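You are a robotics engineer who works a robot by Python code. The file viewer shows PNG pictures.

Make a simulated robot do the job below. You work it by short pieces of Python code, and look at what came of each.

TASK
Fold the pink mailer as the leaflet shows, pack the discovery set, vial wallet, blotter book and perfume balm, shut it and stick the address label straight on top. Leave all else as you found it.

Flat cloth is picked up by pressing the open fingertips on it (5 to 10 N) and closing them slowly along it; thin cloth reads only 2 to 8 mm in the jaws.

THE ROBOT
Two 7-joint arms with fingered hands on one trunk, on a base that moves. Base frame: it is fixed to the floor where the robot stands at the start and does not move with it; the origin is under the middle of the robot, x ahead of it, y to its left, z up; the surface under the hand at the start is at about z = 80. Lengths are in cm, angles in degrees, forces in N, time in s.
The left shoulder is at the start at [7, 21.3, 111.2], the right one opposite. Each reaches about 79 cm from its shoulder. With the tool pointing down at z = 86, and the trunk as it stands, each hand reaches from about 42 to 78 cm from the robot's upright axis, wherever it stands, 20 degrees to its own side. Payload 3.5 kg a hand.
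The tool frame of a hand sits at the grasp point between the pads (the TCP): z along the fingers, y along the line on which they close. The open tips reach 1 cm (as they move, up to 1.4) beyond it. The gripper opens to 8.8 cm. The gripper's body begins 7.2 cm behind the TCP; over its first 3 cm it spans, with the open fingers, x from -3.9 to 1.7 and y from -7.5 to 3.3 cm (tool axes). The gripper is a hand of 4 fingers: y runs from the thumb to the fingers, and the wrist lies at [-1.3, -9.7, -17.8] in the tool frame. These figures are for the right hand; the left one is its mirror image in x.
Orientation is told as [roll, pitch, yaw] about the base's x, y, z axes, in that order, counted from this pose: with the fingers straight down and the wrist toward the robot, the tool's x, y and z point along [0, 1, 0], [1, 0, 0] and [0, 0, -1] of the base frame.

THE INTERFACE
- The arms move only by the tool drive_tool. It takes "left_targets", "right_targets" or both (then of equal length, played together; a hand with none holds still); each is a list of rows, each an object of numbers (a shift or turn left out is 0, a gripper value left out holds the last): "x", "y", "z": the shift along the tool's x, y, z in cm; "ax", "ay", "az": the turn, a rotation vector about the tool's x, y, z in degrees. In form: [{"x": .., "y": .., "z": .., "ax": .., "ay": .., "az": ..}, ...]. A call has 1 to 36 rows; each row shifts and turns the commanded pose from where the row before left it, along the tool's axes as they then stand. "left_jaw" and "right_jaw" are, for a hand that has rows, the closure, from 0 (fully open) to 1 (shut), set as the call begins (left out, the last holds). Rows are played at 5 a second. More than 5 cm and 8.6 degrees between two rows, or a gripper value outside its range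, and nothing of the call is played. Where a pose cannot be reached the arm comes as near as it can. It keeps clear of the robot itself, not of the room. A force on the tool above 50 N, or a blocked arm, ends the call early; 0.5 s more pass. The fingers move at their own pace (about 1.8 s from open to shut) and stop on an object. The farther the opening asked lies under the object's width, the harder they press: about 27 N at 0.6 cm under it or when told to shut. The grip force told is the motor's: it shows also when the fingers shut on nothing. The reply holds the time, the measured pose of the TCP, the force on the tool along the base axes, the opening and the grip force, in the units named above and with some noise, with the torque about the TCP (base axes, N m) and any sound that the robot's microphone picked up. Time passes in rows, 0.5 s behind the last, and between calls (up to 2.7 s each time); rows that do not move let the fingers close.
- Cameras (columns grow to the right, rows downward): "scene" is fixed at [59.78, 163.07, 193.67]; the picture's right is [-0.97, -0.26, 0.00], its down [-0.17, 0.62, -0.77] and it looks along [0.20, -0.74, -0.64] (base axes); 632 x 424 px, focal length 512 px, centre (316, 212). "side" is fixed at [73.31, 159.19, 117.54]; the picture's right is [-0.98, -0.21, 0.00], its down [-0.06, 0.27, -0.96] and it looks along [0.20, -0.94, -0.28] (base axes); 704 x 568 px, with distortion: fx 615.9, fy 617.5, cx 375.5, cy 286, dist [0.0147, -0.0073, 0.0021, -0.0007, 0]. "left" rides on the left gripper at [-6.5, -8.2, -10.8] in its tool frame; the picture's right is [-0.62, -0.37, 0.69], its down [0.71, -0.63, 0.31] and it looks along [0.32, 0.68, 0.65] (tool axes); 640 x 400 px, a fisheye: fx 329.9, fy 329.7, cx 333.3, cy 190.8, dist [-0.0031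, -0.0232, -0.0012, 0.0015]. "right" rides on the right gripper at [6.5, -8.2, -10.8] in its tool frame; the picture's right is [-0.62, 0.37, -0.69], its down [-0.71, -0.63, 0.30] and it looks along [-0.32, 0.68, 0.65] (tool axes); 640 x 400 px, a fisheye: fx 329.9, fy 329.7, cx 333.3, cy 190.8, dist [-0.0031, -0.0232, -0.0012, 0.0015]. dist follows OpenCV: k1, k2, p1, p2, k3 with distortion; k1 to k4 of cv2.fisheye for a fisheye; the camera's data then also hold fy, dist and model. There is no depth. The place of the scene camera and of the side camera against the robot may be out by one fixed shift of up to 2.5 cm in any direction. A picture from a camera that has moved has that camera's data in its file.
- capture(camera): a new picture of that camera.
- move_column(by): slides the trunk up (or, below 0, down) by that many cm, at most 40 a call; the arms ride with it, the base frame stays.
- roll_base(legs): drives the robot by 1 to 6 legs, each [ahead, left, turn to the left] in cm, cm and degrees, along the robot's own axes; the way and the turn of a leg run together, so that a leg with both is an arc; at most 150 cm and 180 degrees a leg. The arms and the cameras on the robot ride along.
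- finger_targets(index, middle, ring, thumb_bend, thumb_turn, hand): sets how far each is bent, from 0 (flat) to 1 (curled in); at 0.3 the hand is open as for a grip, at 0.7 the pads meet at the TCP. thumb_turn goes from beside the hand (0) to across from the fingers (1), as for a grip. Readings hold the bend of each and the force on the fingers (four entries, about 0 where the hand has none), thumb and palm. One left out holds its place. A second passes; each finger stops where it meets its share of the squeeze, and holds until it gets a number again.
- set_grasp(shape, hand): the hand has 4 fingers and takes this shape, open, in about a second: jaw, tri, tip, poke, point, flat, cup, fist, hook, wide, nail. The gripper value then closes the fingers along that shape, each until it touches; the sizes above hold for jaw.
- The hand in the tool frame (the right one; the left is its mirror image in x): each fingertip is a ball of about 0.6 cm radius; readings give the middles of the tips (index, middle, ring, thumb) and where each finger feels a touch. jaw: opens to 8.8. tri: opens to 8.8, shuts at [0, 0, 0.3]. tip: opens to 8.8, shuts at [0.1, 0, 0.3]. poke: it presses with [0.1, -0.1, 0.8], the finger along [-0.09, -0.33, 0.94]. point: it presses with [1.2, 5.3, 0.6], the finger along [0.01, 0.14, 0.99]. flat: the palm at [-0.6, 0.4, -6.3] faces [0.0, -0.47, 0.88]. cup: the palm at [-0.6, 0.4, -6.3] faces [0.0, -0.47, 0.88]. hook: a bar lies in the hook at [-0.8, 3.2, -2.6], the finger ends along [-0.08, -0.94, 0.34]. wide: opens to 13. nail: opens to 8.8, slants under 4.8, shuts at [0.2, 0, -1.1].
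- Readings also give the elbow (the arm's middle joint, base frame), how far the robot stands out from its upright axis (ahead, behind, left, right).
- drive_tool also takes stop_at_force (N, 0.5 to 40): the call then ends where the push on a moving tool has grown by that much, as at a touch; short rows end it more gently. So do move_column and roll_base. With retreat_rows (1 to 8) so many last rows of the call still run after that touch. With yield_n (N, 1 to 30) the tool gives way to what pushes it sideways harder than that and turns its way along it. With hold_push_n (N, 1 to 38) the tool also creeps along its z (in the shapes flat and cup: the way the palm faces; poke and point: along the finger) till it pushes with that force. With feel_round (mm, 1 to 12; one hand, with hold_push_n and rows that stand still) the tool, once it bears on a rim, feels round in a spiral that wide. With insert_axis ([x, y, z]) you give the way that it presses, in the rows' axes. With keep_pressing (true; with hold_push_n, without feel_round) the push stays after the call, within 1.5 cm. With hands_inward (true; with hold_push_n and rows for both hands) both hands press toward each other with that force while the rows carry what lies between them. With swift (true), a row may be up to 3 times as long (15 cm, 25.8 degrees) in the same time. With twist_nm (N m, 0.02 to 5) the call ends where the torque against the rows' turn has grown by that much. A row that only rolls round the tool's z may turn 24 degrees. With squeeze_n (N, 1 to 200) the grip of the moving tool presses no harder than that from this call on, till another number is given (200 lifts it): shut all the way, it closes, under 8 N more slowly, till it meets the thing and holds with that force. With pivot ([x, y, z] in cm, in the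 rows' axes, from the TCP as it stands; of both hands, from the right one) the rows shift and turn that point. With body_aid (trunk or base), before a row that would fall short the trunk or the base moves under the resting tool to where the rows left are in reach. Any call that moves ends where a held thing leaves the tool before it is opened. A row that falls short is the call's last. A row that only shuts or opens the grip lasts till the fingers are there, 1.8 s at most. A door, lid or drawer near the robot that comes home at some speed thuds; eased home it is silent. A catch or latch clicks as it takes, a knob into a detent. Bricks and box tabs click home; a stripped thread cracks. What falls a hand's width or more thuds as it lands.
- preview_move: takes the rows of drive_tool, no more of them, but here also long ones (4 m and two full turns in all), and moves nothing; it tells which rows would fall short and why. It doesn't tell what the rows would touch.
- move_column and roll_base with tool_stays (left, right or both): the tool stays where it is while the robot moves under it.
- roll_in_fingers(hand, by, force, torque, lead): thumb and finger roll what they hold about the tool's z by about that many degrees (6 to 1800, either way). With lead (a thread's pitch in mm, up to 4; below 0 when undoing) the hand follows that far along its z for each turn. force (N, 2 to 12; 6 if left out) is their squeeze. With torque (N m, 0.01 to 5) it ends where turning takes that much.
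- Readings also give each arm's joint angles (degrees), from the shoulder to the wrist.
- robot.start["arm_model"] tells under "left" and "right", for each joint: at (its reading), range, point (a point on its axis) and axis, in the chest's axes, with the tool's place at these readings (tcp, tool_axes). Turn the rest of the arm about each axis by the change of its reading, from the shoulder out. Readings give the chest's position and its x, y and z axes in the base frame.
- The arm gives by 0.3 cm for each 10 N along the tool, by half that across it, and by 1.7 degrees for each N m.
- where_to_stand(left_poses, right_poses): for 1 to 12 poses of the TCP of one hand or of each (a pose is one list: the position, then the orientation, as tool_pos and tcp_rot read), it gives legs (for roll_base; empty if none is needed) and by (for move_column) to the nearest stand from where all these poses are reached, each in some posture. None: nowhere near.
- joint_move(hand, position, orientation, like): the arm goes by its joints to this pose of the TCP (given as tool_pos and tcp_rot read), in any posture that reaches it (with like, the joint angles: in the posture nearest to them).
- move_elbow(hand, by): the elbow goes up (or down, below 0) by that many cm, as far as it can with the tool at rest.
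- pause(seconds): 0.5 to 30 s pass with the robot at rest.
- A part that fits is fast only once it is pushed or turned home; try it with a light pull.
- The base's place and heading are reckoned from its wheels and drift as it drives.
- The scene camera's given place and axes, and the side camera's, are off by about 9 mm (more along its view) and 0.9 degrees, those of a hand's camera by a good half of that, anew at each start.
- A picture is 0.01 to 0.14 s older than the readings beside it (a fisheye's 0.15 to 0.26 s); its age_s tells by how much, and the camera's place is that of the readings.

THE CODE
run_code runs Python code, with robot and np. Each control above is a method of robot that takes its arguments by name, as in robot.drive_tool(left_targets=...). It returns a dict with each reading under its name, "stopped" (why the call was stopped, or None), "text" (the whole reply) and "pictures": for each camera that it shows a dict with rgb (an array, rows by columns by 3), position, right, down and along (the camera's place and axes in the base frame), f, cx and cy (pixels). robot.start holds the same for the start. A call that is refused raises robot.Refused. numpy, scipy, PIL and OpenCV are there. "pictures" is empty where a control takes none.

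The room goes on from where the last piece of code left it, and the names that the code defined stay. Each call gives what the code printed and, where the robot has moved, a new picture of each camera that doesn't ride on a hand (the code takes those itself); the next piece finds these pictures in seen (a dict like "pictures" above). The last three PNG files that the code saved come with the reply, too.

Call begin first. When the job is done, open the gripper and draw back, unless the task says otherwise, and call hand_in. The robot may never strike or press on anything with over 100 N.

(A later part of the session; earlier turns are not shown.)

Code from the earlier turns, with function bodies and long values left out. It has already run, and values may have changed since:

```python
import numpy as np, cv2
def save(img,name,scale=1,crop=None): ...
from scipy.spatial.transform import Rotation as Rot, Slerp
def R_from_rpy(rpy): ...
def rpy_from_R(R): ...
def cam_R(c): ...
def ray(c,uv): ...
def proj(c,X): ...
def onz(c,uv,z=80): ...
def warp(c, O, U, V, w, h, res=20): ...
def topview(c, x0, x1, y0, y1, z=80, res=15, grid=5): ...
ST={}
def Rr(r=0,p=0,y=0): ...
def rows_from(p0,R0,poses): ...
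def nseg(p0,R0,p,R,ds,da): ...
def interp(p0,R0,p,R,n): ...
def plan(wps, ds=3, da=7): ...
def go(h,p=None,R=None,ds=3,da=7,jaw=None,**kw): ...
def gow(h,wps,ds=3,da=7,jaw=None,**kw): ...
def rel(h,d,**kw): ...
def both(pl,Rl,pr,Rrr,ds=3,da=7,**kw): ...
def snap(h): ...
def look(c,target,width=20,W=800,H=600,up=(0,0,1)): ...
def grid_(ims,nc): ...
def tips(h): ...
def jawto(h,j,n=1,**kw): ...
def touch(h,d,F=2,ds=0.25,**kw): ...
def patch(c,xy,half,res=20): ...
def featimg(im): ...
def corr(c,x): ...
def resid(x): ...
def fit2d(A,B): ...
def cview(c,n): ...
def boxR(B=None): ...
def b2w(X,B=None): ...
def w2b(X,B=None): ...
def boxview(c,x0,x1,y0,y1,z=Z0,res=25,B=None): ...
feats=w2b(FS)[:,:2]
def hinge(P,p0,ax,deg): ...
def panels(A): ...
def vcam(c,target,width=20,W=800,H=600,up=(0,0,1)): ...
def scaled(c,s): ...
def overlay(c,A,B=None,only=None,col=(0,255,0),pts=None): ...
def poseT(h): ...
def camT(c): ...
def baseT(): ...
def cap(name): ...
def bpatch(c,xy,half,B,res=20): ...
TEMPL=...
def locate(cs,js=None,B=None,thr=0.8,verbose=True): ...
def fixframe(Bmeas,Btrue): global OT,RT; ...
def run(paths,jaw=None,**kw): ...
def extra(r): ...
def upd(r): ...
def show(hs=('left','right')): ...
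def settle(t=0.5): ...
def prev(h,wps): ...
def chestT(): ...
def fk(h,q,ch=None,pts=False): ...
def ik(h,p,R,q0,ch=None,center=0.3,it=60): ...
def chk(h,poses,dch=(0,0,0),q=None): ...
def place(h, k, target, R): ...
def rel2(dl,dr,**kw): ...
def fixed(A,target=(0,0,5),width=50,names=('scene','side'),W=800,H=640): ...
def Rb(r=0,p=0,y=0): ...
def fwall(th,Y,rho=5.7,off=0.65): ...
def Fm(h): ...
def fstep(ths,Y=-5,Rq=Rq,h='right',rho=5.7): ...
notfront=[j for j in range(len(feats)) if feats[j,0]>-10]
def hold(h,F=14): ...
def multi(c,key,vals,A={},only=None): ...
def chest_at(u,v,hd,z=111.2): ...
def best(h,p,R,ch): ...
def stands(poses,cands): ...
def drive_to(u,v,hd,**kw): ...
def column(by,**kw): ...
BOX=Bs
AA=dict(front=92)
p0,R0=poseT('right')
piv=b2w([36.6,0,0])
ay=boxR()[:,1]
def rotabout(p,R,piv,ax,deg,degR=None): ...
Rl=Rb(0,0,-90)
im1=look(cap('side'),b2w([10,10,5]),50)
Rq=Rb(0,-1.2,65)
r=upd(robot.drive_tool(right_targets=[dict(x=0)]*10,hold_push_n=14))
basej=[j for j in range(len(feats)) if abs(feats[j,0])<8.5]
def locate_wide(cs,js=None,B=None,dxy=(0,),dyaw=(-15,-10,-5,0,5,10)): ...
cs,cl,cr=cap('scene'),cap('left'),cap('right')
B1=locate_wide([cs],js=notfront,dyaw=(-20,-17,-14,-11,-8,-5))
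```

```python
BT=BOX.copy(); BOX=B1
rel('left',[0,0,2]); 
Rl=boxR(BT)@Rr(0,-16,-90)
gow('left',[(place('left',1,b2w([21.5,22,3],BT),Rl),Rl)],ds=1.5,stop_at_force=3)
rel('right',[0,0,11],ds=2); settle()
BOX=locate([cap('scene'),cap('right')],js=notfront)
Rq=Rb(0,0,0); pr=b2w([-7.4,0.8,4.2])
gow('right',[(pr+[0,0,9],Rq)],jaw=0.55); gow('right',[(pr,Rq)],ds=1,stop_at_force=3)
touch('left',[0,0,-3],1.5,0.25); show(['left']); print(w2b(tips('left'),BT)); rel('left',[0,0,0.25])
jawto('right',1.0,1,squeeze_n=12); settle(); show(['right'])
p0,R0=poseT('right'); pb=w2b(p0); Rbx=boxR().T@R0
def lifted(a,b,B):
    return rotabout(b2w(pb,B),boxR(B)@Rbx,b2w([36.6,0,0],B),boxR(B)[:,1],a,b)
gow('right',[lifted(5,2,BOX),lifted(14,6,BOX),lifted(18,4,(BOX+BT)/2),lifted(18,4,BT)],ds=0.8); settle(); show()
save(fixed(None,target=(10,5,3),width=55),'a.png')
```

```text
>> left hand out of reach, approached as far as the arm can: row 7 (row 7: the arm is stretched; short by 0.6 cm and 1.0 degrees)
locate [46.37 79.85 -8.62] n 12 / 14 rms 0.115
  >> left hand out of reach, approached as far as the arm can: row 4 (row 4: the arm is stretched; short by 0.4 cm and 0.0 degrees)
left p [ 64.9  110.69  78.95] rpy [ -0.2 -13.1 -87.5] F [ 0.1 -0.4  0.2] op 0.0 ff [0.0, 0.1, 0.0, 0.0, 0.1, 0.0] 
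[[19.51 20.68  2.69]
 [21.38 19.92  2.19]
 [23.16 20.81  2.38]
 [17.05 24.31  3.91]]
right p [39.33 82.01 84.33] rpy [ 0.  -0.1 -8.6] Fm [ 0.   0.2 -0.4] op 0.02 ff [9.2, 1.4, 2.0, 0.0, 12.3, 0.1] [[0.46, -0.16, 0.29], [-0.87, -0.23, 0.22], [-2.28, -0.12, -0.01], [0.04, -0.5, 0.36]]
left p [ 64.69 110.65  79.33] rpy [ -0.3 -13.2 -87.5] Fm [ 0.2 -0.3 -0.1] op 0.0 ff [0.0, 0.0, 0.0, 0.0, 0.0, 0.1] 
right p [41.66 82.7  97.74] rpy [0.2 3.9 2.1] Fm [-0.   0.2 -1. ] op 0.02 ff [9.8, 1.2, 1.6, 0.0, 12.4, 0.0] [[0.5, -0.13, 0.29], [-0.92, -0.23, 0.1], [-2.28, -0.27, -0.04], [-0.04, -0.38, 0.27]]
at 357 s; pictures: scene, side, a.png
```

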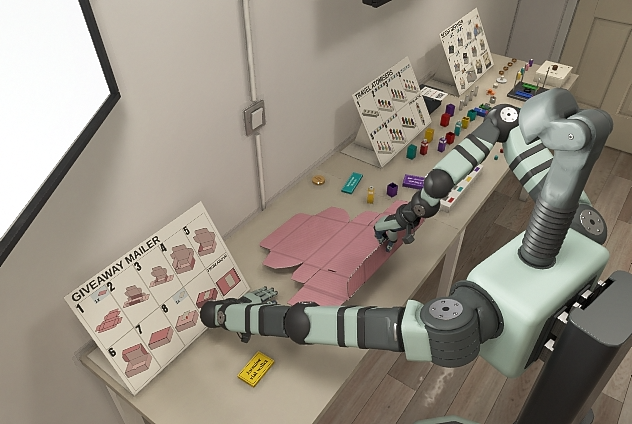

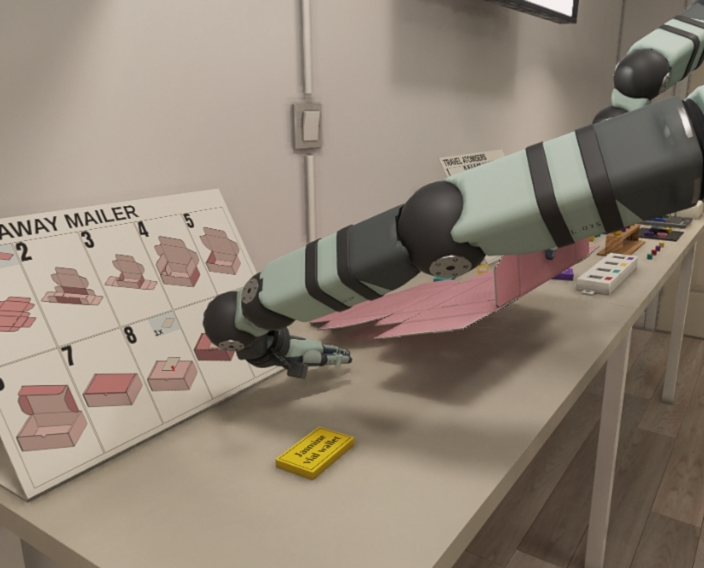

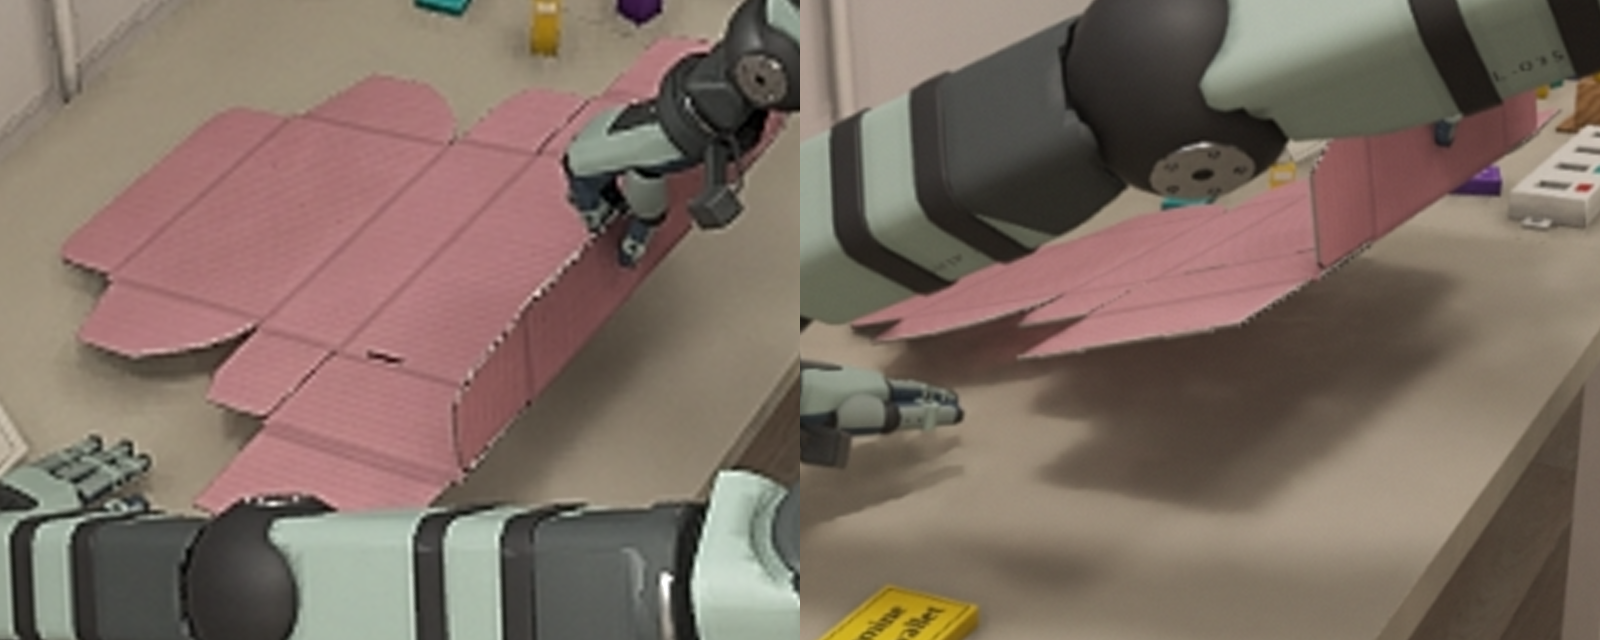

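```python
BOX=BT.copy()
column(-7,tool_stays='both'); show(); print(ST['left_joint angles'],ST['right_joint angles'])
Rl=Rb(0,-16,-88)
r=gow('left',[(place('left',1,b2w([21,20,1.6]),Rl),Rl),(place('left',1,b2w([21,11.5,1.6]),Rl),Rl)],ds=1,stop_at_force=3); settle(); show(['left']); print(w2b(tips('left')))
touch('left',[0,0,-0.8],1.5,0.2); show(['left']); print(w2b(tips('left')))
save(np.hstack([look(cap('side'),b2w([18,18,3]),35),look(cap('scene'),b2w([18,18,3]),40)]),'a.png')
```

```text
left p [ 64.72 110.6   79.38] rpy [ -0.2 -13.2 -87.5] F [-0.5  0.1 -0.8] op 0.0 ff [0.1, 0.0, 0.0, 0.1, 0.1, 0.1] 
right p [41.69 82.72 97.76] rpy [0.2 3.9 2.1] F [ 0.4  0.  -1. ] op 0.02 ff [10.2, 1.4, 1.7, 0.0, 13.3, 0.1] [[0.51, -0.1, 0.3], [-0.93, -0.23, 0.1], [-2.31, -0.36, 0.02], [-0.07, -0.36, 0.27]]
[88.5, 43.6, 46.3, 46.2, -3.4, -62.7, -105.7] [128.0, 17.1, 74.2, 119.3, 65.6, 3.5, -3.7]
left p [ 64.76 102.1   77.97] rpy [  0.  -15.8 -86. ] Fm [-0.2  0.4 -0.2] op 0.0 ff [0.0, 0.0, 0.1, 0.0, 0.1, 0.0] 
[[19.22 12.27  2.05]
 [21.11 11.53  1.6 ]
 [22.87 12.47  1.75]
 [16.66 15.88  3.09]]
left p [ 64.72 101.96  77.  ] rpy [ -0.1 -15.8 -86.1] F [-0.9  0.1  0.1] op 0.0 ff [0.0, 0.1, 0.0, 0.1, 0.1, 0.0] 
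[[19.16 12.14  1.08]
 [21.04 11.4   0.63]
 [22.81 12.33  0.78]
 [16.61 15.76  2.13]]
at 366 s; pictures: scene, side, a.png
```

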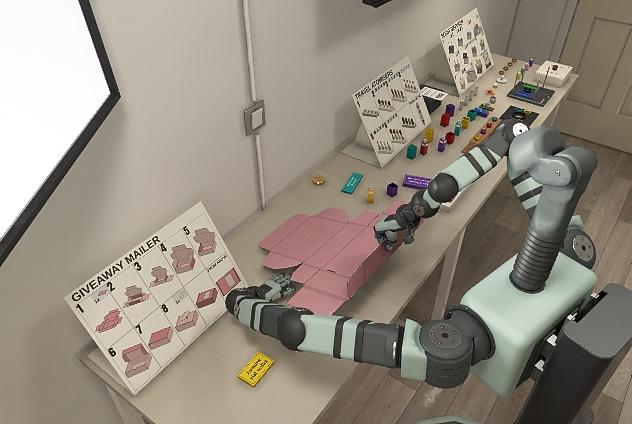

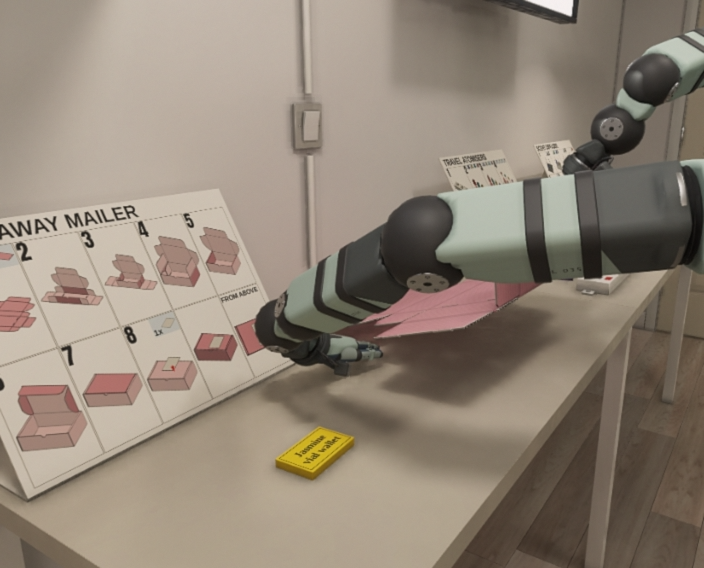

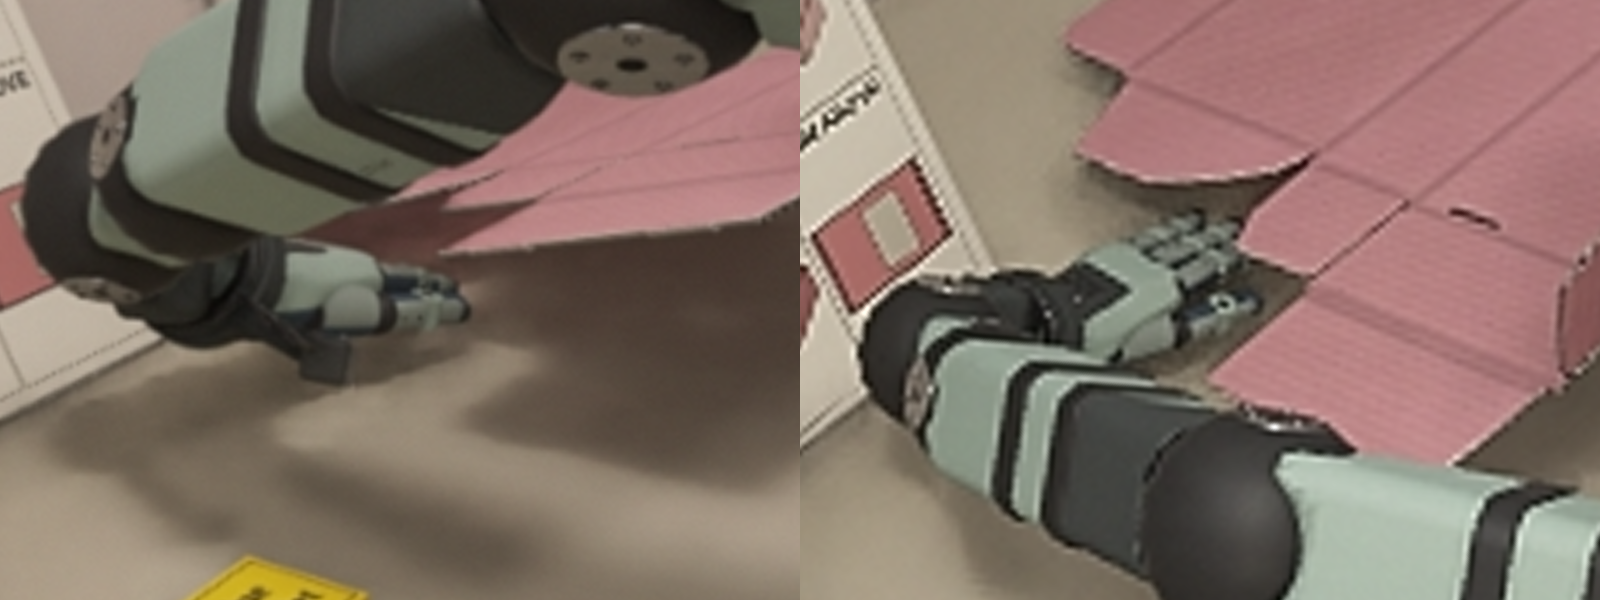

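```python
Rl=Rb(0,-21,-88)
r=gow('left',[(place('left',1,b2w([21.3,10.3,0.9]),Rl),Rl)],ds=0.7,da=2,stop_at_force=2.5); settle(); show(['left']); print(w2b(tips('left')))
gow('right',[lifted(a,b,BT) for a,b in ((12,4),(5,0),(1.5,-3),(0.3,-4))],ds=0.8,stop_at_force=3); settle(); show()
im1=look(cap('side'),b2w([10,10,5]),50)
jawto('right',0.8,1); settle(1); show()
save(np.hstack([look(cap('scene'),b2w([10,5,5]),60),look(cap('side'),b2w([10,10,5]),50)]),'a.png')
save(overlay(scaled(cap('left'),1.5),AA),'b.png')
```

```text
left p [ 64.95 100.54  76.66] rpy [  0.3 -21.2 -85.8] Fm [-0.2 -0.3  0.2] op 0.0 ff [0.1, 0.0, 0.0, 0.0, 0.1, 0.0] 
[[19.35 11.12  1.39]
 [21.24 10.35  1.03]
 [22.99 11.31  1.11]
 [16.76 14.8   2.07]]
left p [ 64.95 100.53  76.65] rpy [  0.3 -21.2 -85.8] Fm [-0.   0.2 -0.6] op 0.0 ff [0.1, 0.0, 0.4, 0.1, 0.1, 0.0] [None, None, [2.74, 6.6, -4.3], None]
right p [38.34 82.49 84.58] rpy [-0.1 -3.9  2.7] Fm [-0.7 -0.1  0.9] op 0.02 ff [9.0, 2.6, 1.1, 0.0, 12.8, 0.1] [[0.47, -0.02, 0.38], [-0.79, -0.12, 0.24], [-2.35, -0.42, -0.03], [0.07, -0.27, 0.23]]
left p [ 64.96 100.53  76.65] rpy [  0.3 -21.2 -85.8] Fm [ 0.1  0.1 -0.4] op 0.0 ff [0.0, 0.0, 0.4, 0.1, 0.0, 0.0] [None, None, [2.72, 6.67, -4.1], None]
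right p [38.35 82.5  84.57] rpy [-0.1 -3.9  2.7] Fm [-0.   0.2 -0. ] op 1.94 ff [0.0, 0.1, 0.0, 0.0, 0.0, 0.0]
at 376 s; pictures: scene, side, a.png, b.png
```

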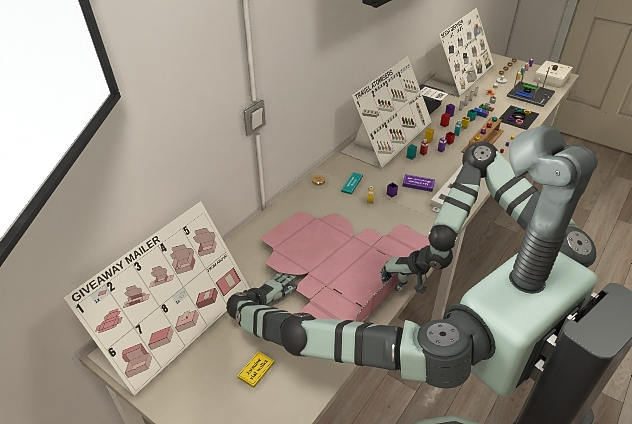

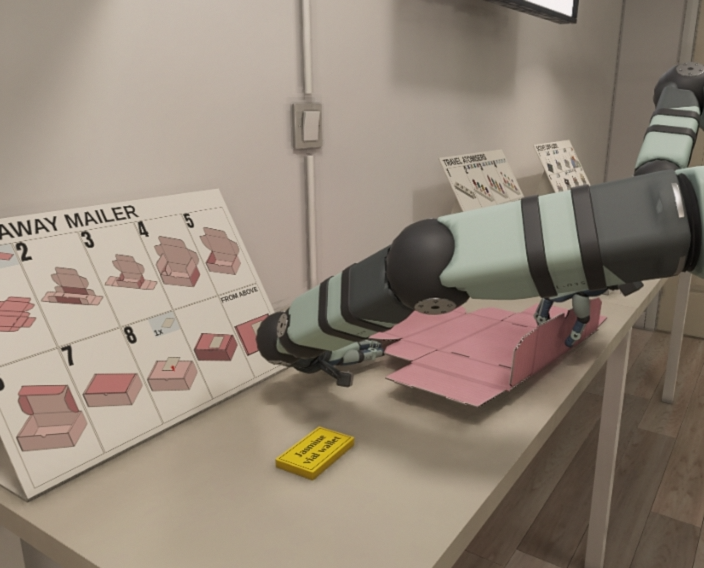

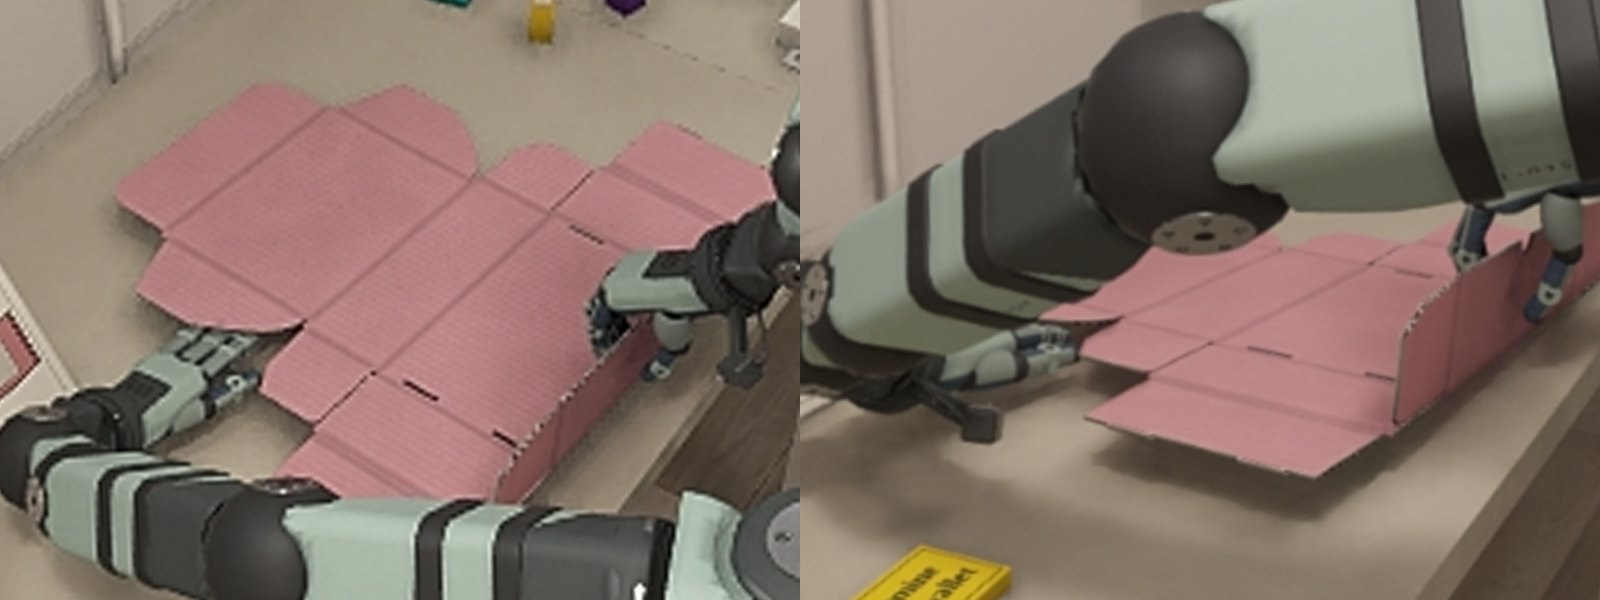

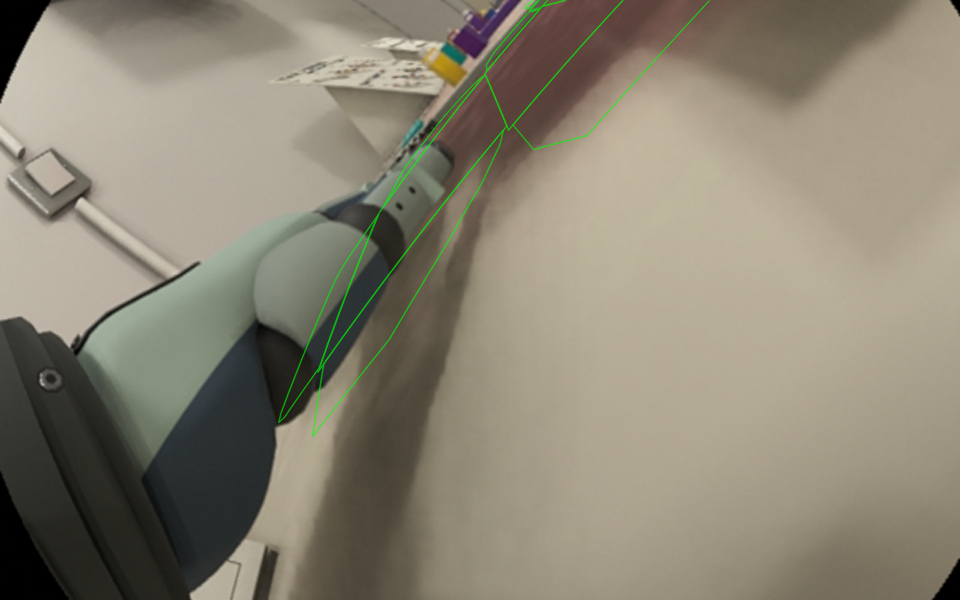

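```python
Rq=Rb(0,-1.2,65)
gow('right',[(poseT('right')[0]+[0,0,6],None),(b2w([-1,-0.5,10]),Rq)],ds=3,da=8,jaw=0.3,squeeze_n=200)
gow('right',[(b2w([-0.5,-0.5,4.5]),Rq),(b2w([-0.5,-0.5,1.5]),Rq)],ds=1.2,jaw=0.0,stop_at_force=8); show()
r=upd(robot.drive_tool(right_targets=[dict(x=0)]*8,hold_push_n=14)); extra(r); settle(); show()
B1=locate_wide([cap('scene')],js=basej,dyaw=(-9,-6,-3,0,3))
save(np.hstack([overlay(vcam(cap('scene'),b2w([8,3,3]),55,800,640),dict(front=92,back=15),B1),overlay(vcam(cap('side'),b2w([8,3,3]),55,800,640),dict(front=92,back=15),B1)]),'a.png')
```

```text
left p [ 65.02 100.56  76.6 ] rpy [  0.3 -21.1 -85.7] F [ 1.3  0.3 -1.8] op 0.0 ff [0.1, 1.1, 0.0, 0.0, 0.0, 0.0] [None, [0.89, 7.8, -3.59], None, None]
right p [45.33 81.34 81.59] rpy [-0.2 -1.7 67. ] F [-0.6 -1.3  1.7] op 8.12 ff [0.0, 1.9, 0.0, 0.0, 0.0, 0.0] [None, [-1.3, 5.2, 0.95], None, None]
left p [ 64.95 100.54  76.67] rpy [  0.3 -21.1 -85.7] Fm [-0.4  0.9 -2. ] op 8.04 ff [0.0, 1.7, 0.0, 0.0, 0.0, 0.1] [None, [0.82, 8.1, -4.17], None, None]
right p [45.38 81.41 81.11] rpy [-0.5 -1.9 67.3] Fm [-2.1 -3.6 14.1] op 8.61 ff [0.1, 9.0, 0.0, 0.0, 4.4, 0.0] [None, [-0.67, 5.29, 0.94], None, [0.0, -5.09, 0.62]]
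wide (1.6889146566390991, array([45.98, 80.5 , -3.79]))
locate [45.89 80.37 -4.03] n 4 / 4 rms 0.151
at 386 s; pictures: scene, side, a.png
```

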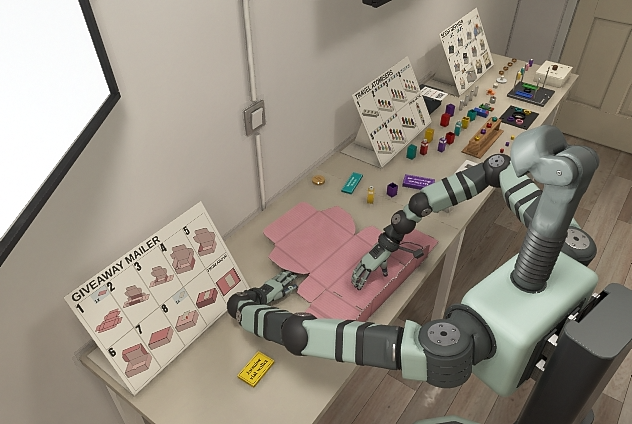

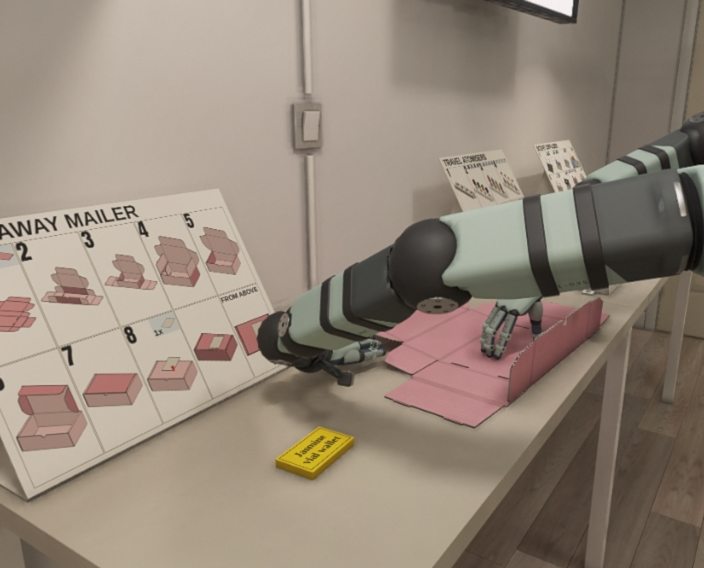

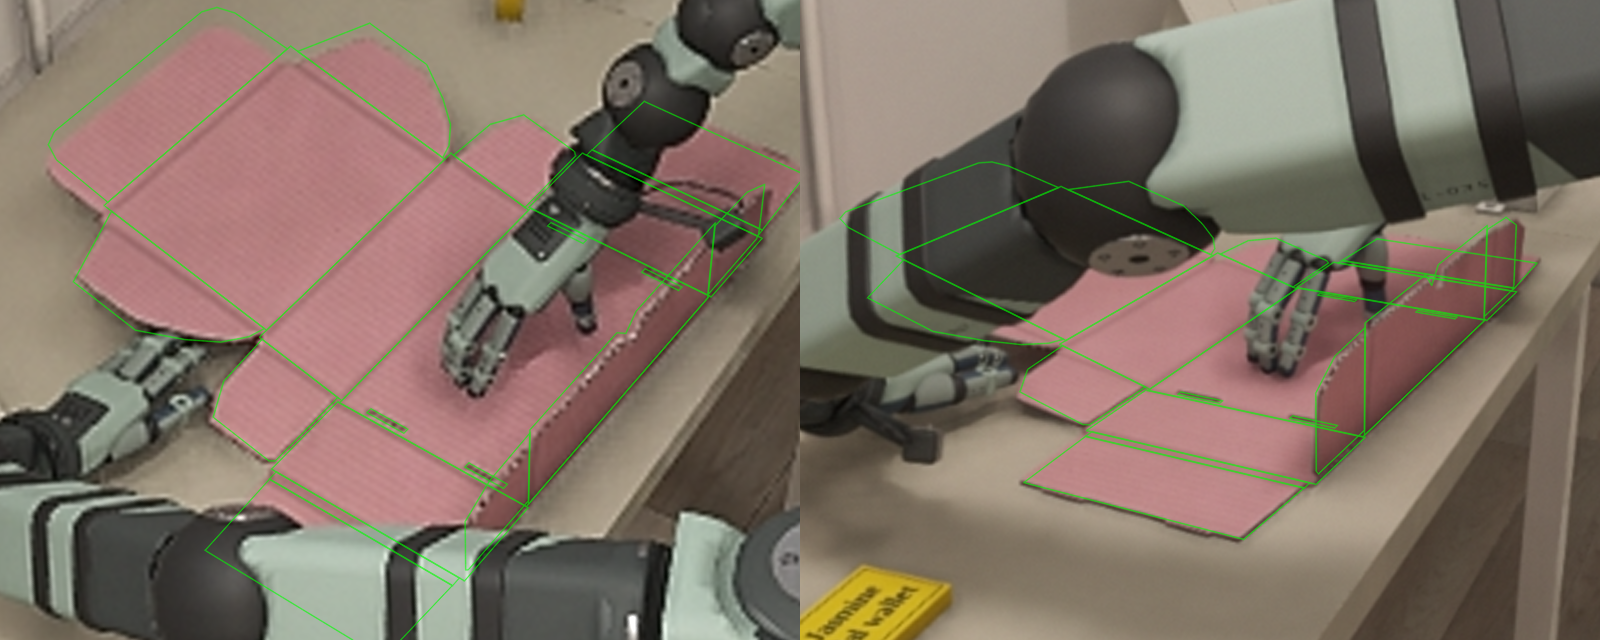

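```python
BOX=B1; print(w2b(tips('left')),ST['left_joint angles'])
def bwall(th,Y,rho,off):
    t=np.radians(th); return b2w([7.65+rho*np.cos(t)+off*np.sin(t),Y,0.15+rho*np.sin(t)-off*np.cos(t)])
def rollR(a,R): return Rot.from_rotvec(-np.radians(a)*boxR()[:,1]).as_matrix()@R
Rl0=Rb(0,-21,-86)
path=[]
for th,Y,ro in [(17,13,3),(24,11.5,10),(32,10,20),(45,9,33),(60,9,48),(75,9,60),(90,9,70)]:
    R=rollR(ro,Rl0); path.append((place('left',1,bwall(th,Y,13.5,2.3),R),R))
chk('left',path); prev('left',path)
```

```text
[[17.61 14.63  1.5 ]
 [19.59 13.94  1.82]
 [21.18 15.09  1.17]
 [14.63 17.96  2.08]] [78.0, 35.8, 57.1, 43.2, -9.3, -55.1, -100.8]
l [67.4 99.6 76.7] [  3. -21. -91.] q [  72.   23.   65.   17.    0.  -70. -112.] err 0.6 marg 15 elb [ 40. 116. 101.] wr [ 67. 115.  90.]
l [67.6 98.  78.2] [ 11. -21. -94.] q [  76.   30.   63.   33.   -4.  -58. -113.] err 0.0 marg 31 elb [ 40. 119. 104.] wr [ 67. 114.  91.]
l [67.8 96.5 80. ] [ 21. -21. -98.] q [  82.   35.   58.   50.  -10.  -44. -117.] err 0.0 marg 48 elb [ 40. 122. 106.] wr [ 65. 112.  92.]
l [67.4 95.5 83. ] [  35.  -20. -103.] q [  88.   41.   53.   66.  -16.  -30. -125.] err 0.0 marg 47 elb [ 40. 124. 109.] wr [ 62. 111.  94.]
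l [66.3 95.6 86.2] [  51.  -17. -107.] q [  94.   46.   46.   80.  -24.  -18. -137.] err 0.0 marg 35 elb [ 39. 127. 111.] wr [ 58. 112.  95.]
l [64.1 95.8 88.8] [  63.  -14. -111.] q [  99.   49.   38.   91.  -33.   -9. -149.] err 0.0 marg 23 elb [ 38. 128. 112.] wr [ 54. 112.  95.]
l [61.3 96.  90.5] [  72.  -11. -113.] q [ 106.   45.   21.   99.  -51.    1. -157.] err 0.0 marg 15 elb [ 38. 127. 115.] wr [ 50. 112.  95.]
PREV left hand would fall short: row 1 (row 1: the arm is stretched; short by 0.5 cm and 1.0 degrees; another posture of the arm reaches the last pose; with body_aid the robot looks for a place from which the rows are in reach)
at 386 s; pictures: scene, side
```

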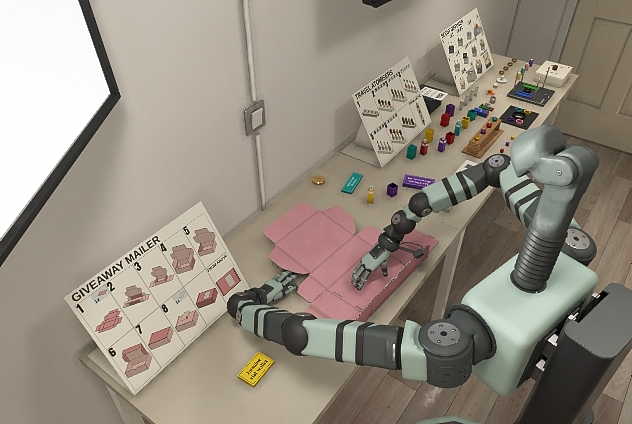

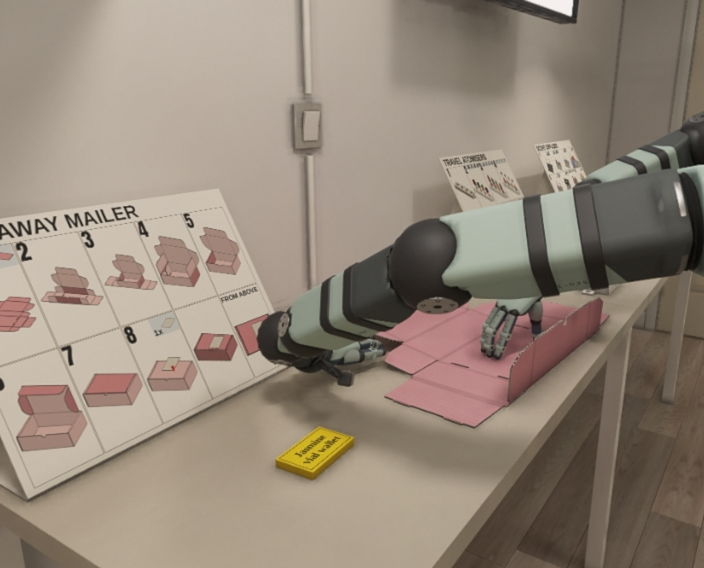

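```python
Rl0=Rb(0,-19,-81)
CAMP={'left':np.array([-6.5,-8.2,-10.8]),'right':np.array([6.5,-8.2,-10.8])}
path=[]
for th,Y,ro in [(19,13.5,4),(25,12,10),(33,10.5,19),(45,9.5,31),(60,9,46),(75,9,58)]:
    R=rollR(ro,Rl0); p=place('left',1,bwall(th,Y,13.6,2.0),R); path.append((p,R))
    print(th,'cam',w2b(p+R@CAMP['left']),'thumb',w2b(p+R@np.array(ST['left_fingertips'][3])))
ims=[]
if prev('left',path):
    for k,(p,R) in enumerate(path):
        r=go('left',p,R,ds=0.8,da=3,stop_at_force=5); settle(); show(['left'])
        if k in(2,4,5): ims.append(look(cap('scene'),b2w([10,5,8]),50,540,540))
        if r['stopped']: break
    save(np.hstack(ims),'a.png')
```

```text
19 cam [10.68 31.28  4.64] thumb [16.14 17.45  2.79]
25 cam [10.19 29.78  4.93] thumb [15.82 15.95  3.66]
33 cam [ 9.52 28.28  5.06] thumb [15.27 14.45  4.68]
45 cam [ 8.45 27.28  5.34] thumb [14.16 13.45  6.16]
60 cam [ 7.08 26.78  5.37] thumb [12.39 12.95  7.64]
75 cam [ 5.36 26.78  5.44] thumb [10.07 12.95  8.77]
PREV every row is in reach
left p [ 66.68 100.17  77.72] rpy [  4.  -19.3 -86.2] Fm [-0.3  1.  -1.8] op 8.04 ff [2.4, 0.0, 0.0, 0.0, 0.1, 0.0] [[-0.97, 7.45, -3.62], None, None, None]
left p [66.82 98.63 78.93] rpy [ 10.3 -20.8 -88.2] Fm [ 1.   2.9 -1.9] op 8.04 ff [3.2, 0.0, 0.1, 0.1, 0.0, 0.0] [[-1.1, 7.48, -3.46], None, None, None]
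left p [66.84 97.3  80.52] rpy [ 20.2 -20.7 -92. ] Fm [ 1.4  3.5 -2.8] op 0.02 ff [4.7, 0.1, 0.1, 0.0, 0.0, 0.0] [[-1.43, 8.33, -2.51], None, None, None]
left p [66.4  95.87 83.18] rpy [ 33.2 -20.8 -96.7] Fm [ 2.   1.4 -1.7] op 0.02 ff [2.4, 0.0, 0.0, 0.0, 0.2, 0.1] [[-1.1, 5.73, -4.81], None, None, None]
left p [65.22 95.67 86.09] rpy [  48.9  -19.3 -102.3] Fm [ 2.   1.3 -1.4] op 0.02 ff [2.5, 0.1, 0.0, 0.0, 0.0, 0.1] [[-1.28, 6.24, -5.61], None, None, None]
left p [63.15 96.   88.36] rpy [  61.3  -17.5 -105.5] Fm [ 1.7  0.4 -0.9] op 0.01 ff [1.7, 0.0, 0.0, 0.0, 0.8, 0.0] [[-1.15, 5.73, -4.8], None, None, [-3.66, 5.13, -4.25]]
at 400 s; pictures: scene, side, a.png
```

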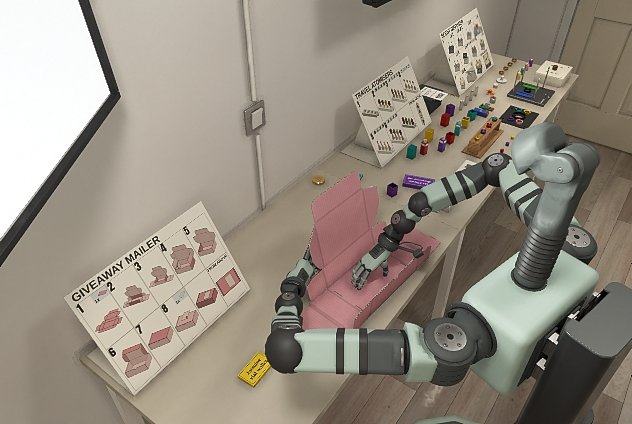

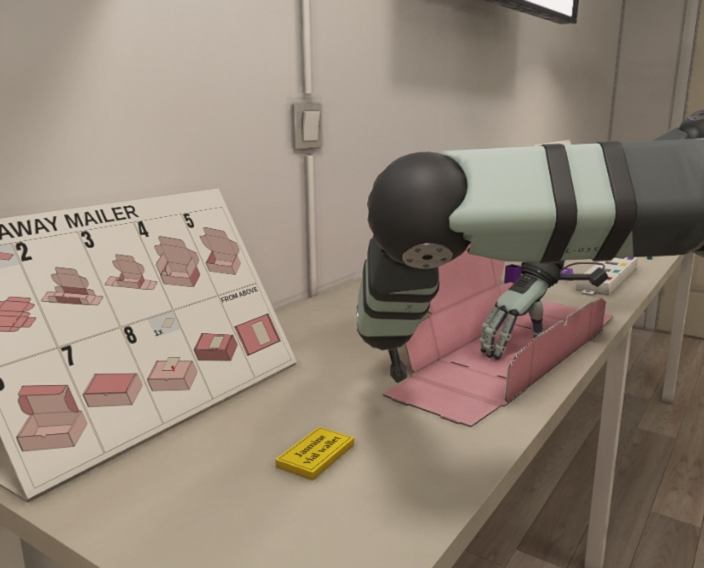

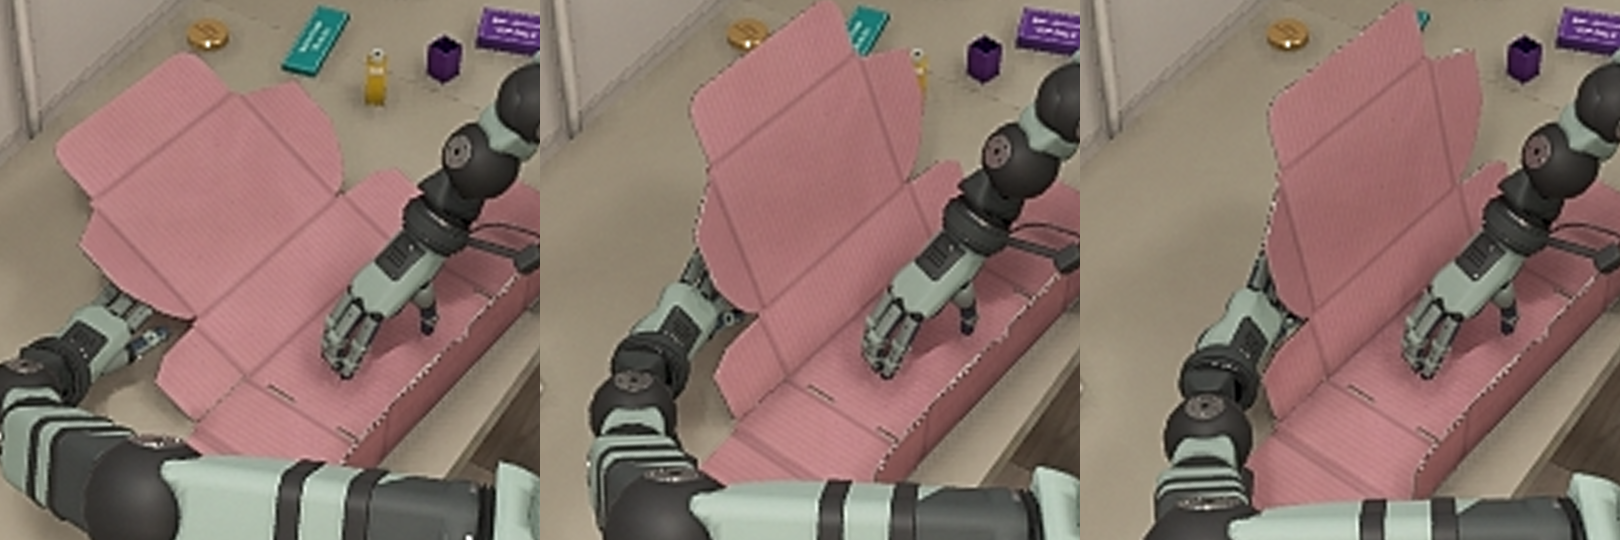

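```python
def lp(th,Y,ro,rho=13.6,off=2.0):
    R=rollR(ro,Rl0); return place('left',1,bwall(th,Y,rho,off),R),R
gow('left',[lp(86,9,66)],ds=0.8,da=3,stop_at_force=5); settle(1); show()
gow('left',[lp(70,9,55),lp(55,9,42),lp(42,10,30),lp(42,22,25)],ds=1,da=4); settle(); show(['left'])
gow('left',[(b2w([4,34,14]),Rb(0,0,-75))]); settle()
cl=cap('left'); BOX=locate([cl,cap('scene')],js=basej)
bp=['back','lid','tuck','dL','ebL','dR','ebR']
save(np.hstack([multi(vcam(cl,b2w([14,8,9]),45,800,700),'back',[50,60],only=bp),multi(vcam(cap('scene'),b2w([14,4,9]),50,800,700),'back',[50,60],only=bp)]),'a.png')
```

```text
left p [60.53 95.99 89.69] rpy [  69.9  -14.9 -108.8] Fm [ 2.5  2.8 -3.6] op 8.05 ff [0.3, 0.1, 0.0, 0.0, 6.4, 0.0] [[-1.33, 6.01, -5.03], None, None, [-3.98, 5.09, -4.22]]
right p [45.29 81.45 81.09] rpy [-0.5 -1.4 67.3] Fm [-1.3 -3.6 14.8] op 7.69 ff [0.0, 8.4, 0.1, 0.1, 6.4, 0.1] [None, [-0.79, 5.28, 0.87], None, [0.28, -5.28, 0.68]]
left p [ 66.9  108.33  83.2 ] rpy [ 26.1 -21.4 -94.1] Fm [-0.1  0.3 -0. ] op 0.0 ff [0.0, 0.1, 0.0, 0.0, 0.1, 0.0] 
locate [45.82 80.26 -6.3 ] n 8 / 10 rms 0.142
at 416 s; pictures: scene, side, a.png
```

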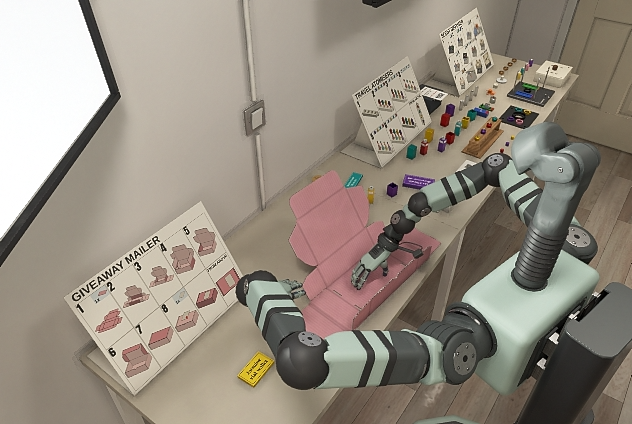

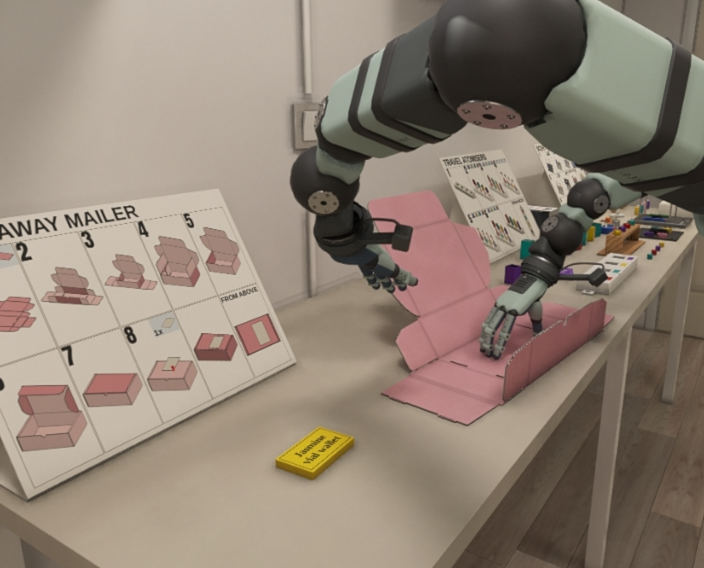

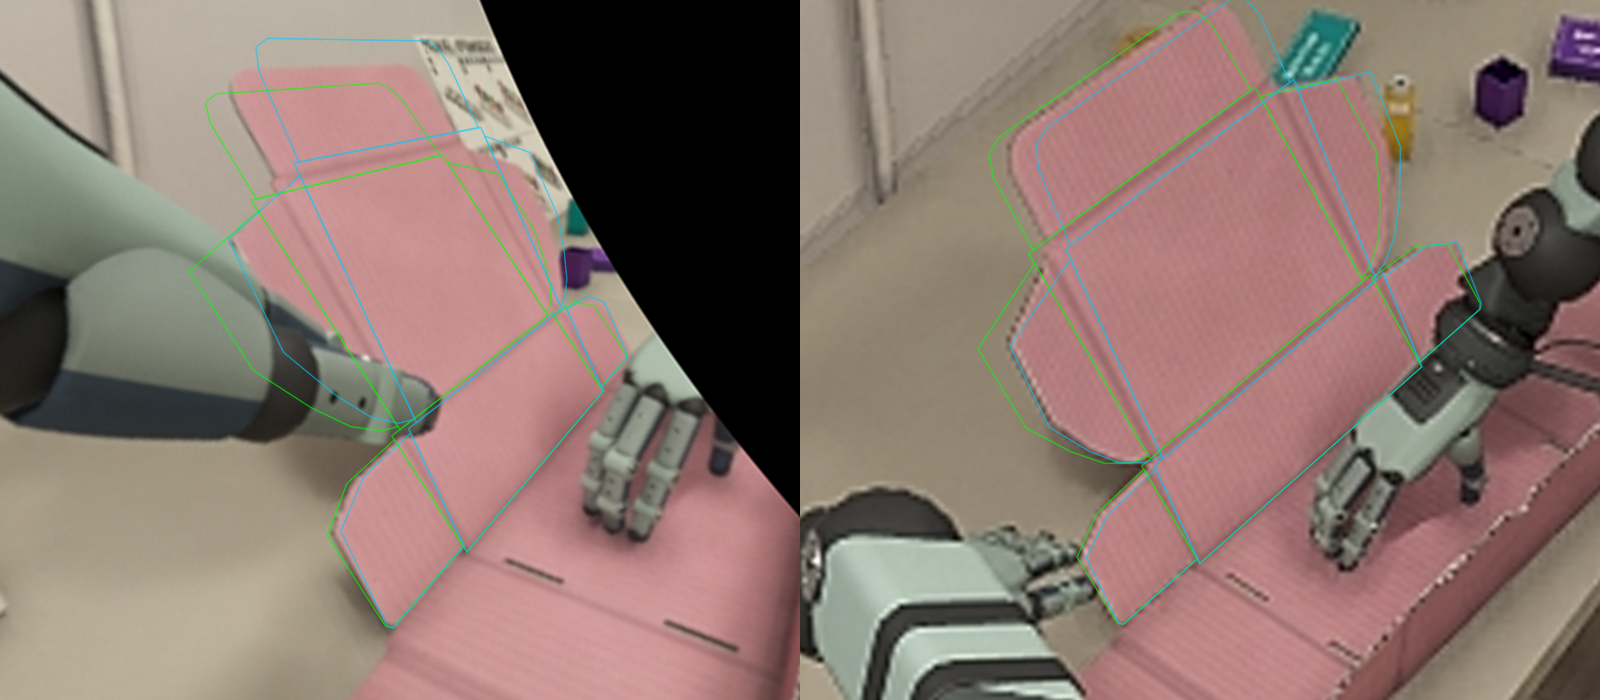

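```python
AA=dict(front=92,back=53,dL=7)
rel('right',[0,0,12],ds=2)
upd(robot.set_grasp(shape='flat',hand='right')); settle(0.8)
Rq=Rb(0,14,3); pr=place('right',1,b2w([0.3,6,2.5]),Rq)
Rl1=Rb(0,-15,-98)
def lp2(th,Y=8.5,yaw=None,rho=5.6,off=0.8):
    yaw=np.interp(th,[55,100],[-98,-110]) if yaw is None else yaw
    R=Rb(0,-15,yaw); return place('left',3,bwall(th,Y,rho,off),R),R
lpath=[(lp2(53)[0]+boxR()@[2.5,16,3],Rl1),(lp2(53)[0]+boxR()@[2.5,16,0],Rl1),(lp2(53)[0]+boxR()@[2.5,0,0],Rl1)]+[lp2(t) for t in (55,70,85,100,115,127)]
chk('left',lpath); prev('left',lpath)
if prev('right',[(pr+[0,0,10],Rq),(pr,Rq)]):
    gow('right',[(pr+[0,0,10],Rq)]); gow('right',[(pr,Rq)],ds=1,stop_at_force=2.5); settle(); show(['right'])
    cl=cap('left'); BOX=locate([cl,cap('scene')],js=basej)
    save(np.hstack([overlay(vcam(cl,b2w([-2,6,6]),30,800,700),AA),look(cap('side'),b2w([-2,6,6]),35,800,700)]),'a.png')
```

```text
l [ 66.8 105.7  82. ] [   0.  -15. -104.] q [  81.   28.   51.   21.   -0.  -84. -113.] err 1.9 marg 19 elb [ 41. 118. 106.] wr [ 69. 119.  97.]
l [ 66.8 105.7  79. ] [   0.  -15. -104.] q [  78.   28.   53.   21.   -0.  -82. -115.] err 2.6 marg 19 elb [ 41. 118. 104.] wr [ 68. 119.  94.]
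l [65.  89.8 79. ] [   0.  -15. -104.] q [  75.    7.   54.    6.   -0.  -78. -106.] err 1.6 marg 4 elb [ 40. 107. 102.] wr [ 68. 103.  94.]
l [62.4 90.1 79.2] [   0.  -15. -104.] q [ 79.  15.  47.  25. -16. -69. -92.] err 0.0 marg 23 elb [ 41. 111. 104.] wr [ 67. 103.  94.]
l [61.4 89.9 80. ] [   0.  -15. -108.] q [ 82.  16.  47.  30. -13. -70. -96.] err 0.0 marg 28 elb [ 41. 112. 106.] wr [ 67. 103.  95.]
l [60.2 89.7 80.6] [   0.  -15. -112.] q [ 84.  16.  46.  34. -13. -71. -99.] err 0.0 marg 32 elb [ 41. 112. 107.] wr [ 67. 102.  95.]
l [58.8 89.6 80.7] [   0.  -15. -116.] q [  85.   17.   44.   37.  -13.  -71. -101.] err 0.0 marg 35 elb [ 42. 112. 107.] wr [ 66. 102.  95.]
l [57.4 89.7 80.5] [   0.  -15. -116.] q [  89.   20.   42.   47.  -14.  -66. -101.] err 0.0 marg 43 elb [ 42. 114. 109.] wr [ 65. 102.  95.]
l [56.3 89.8 80. ] [   0.  -15. -116.] q [  90.   21.   40.   52.  -14.  -62. -101.] err 0.0 marg 44 elb [ 42. 115. 110.] wr [ 64. 102.  95.]
PREV left hand would fall short: row 2, 3, 4, 5 (row 2: the arm is stretched; short by 2.0 cm and 3.0 degrees; another posture of the arm reaches the last pose; with body_aid the robot looks for a place from which the rows are in reach)
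PREV every row is in reach
right p [37.55 87.73 83.02] rpy [-0.  13.9 -3.1] Fm [-0.1  0.1  0.1] op 8.04 ff [0.0, 0.0, 0.0, 0.0, 0.0, 0.1] 
locate [45.84 80.16 -6.46] n 10 / 13 rms 0.151
at 429 s; pictures: scene, side, a.png
```

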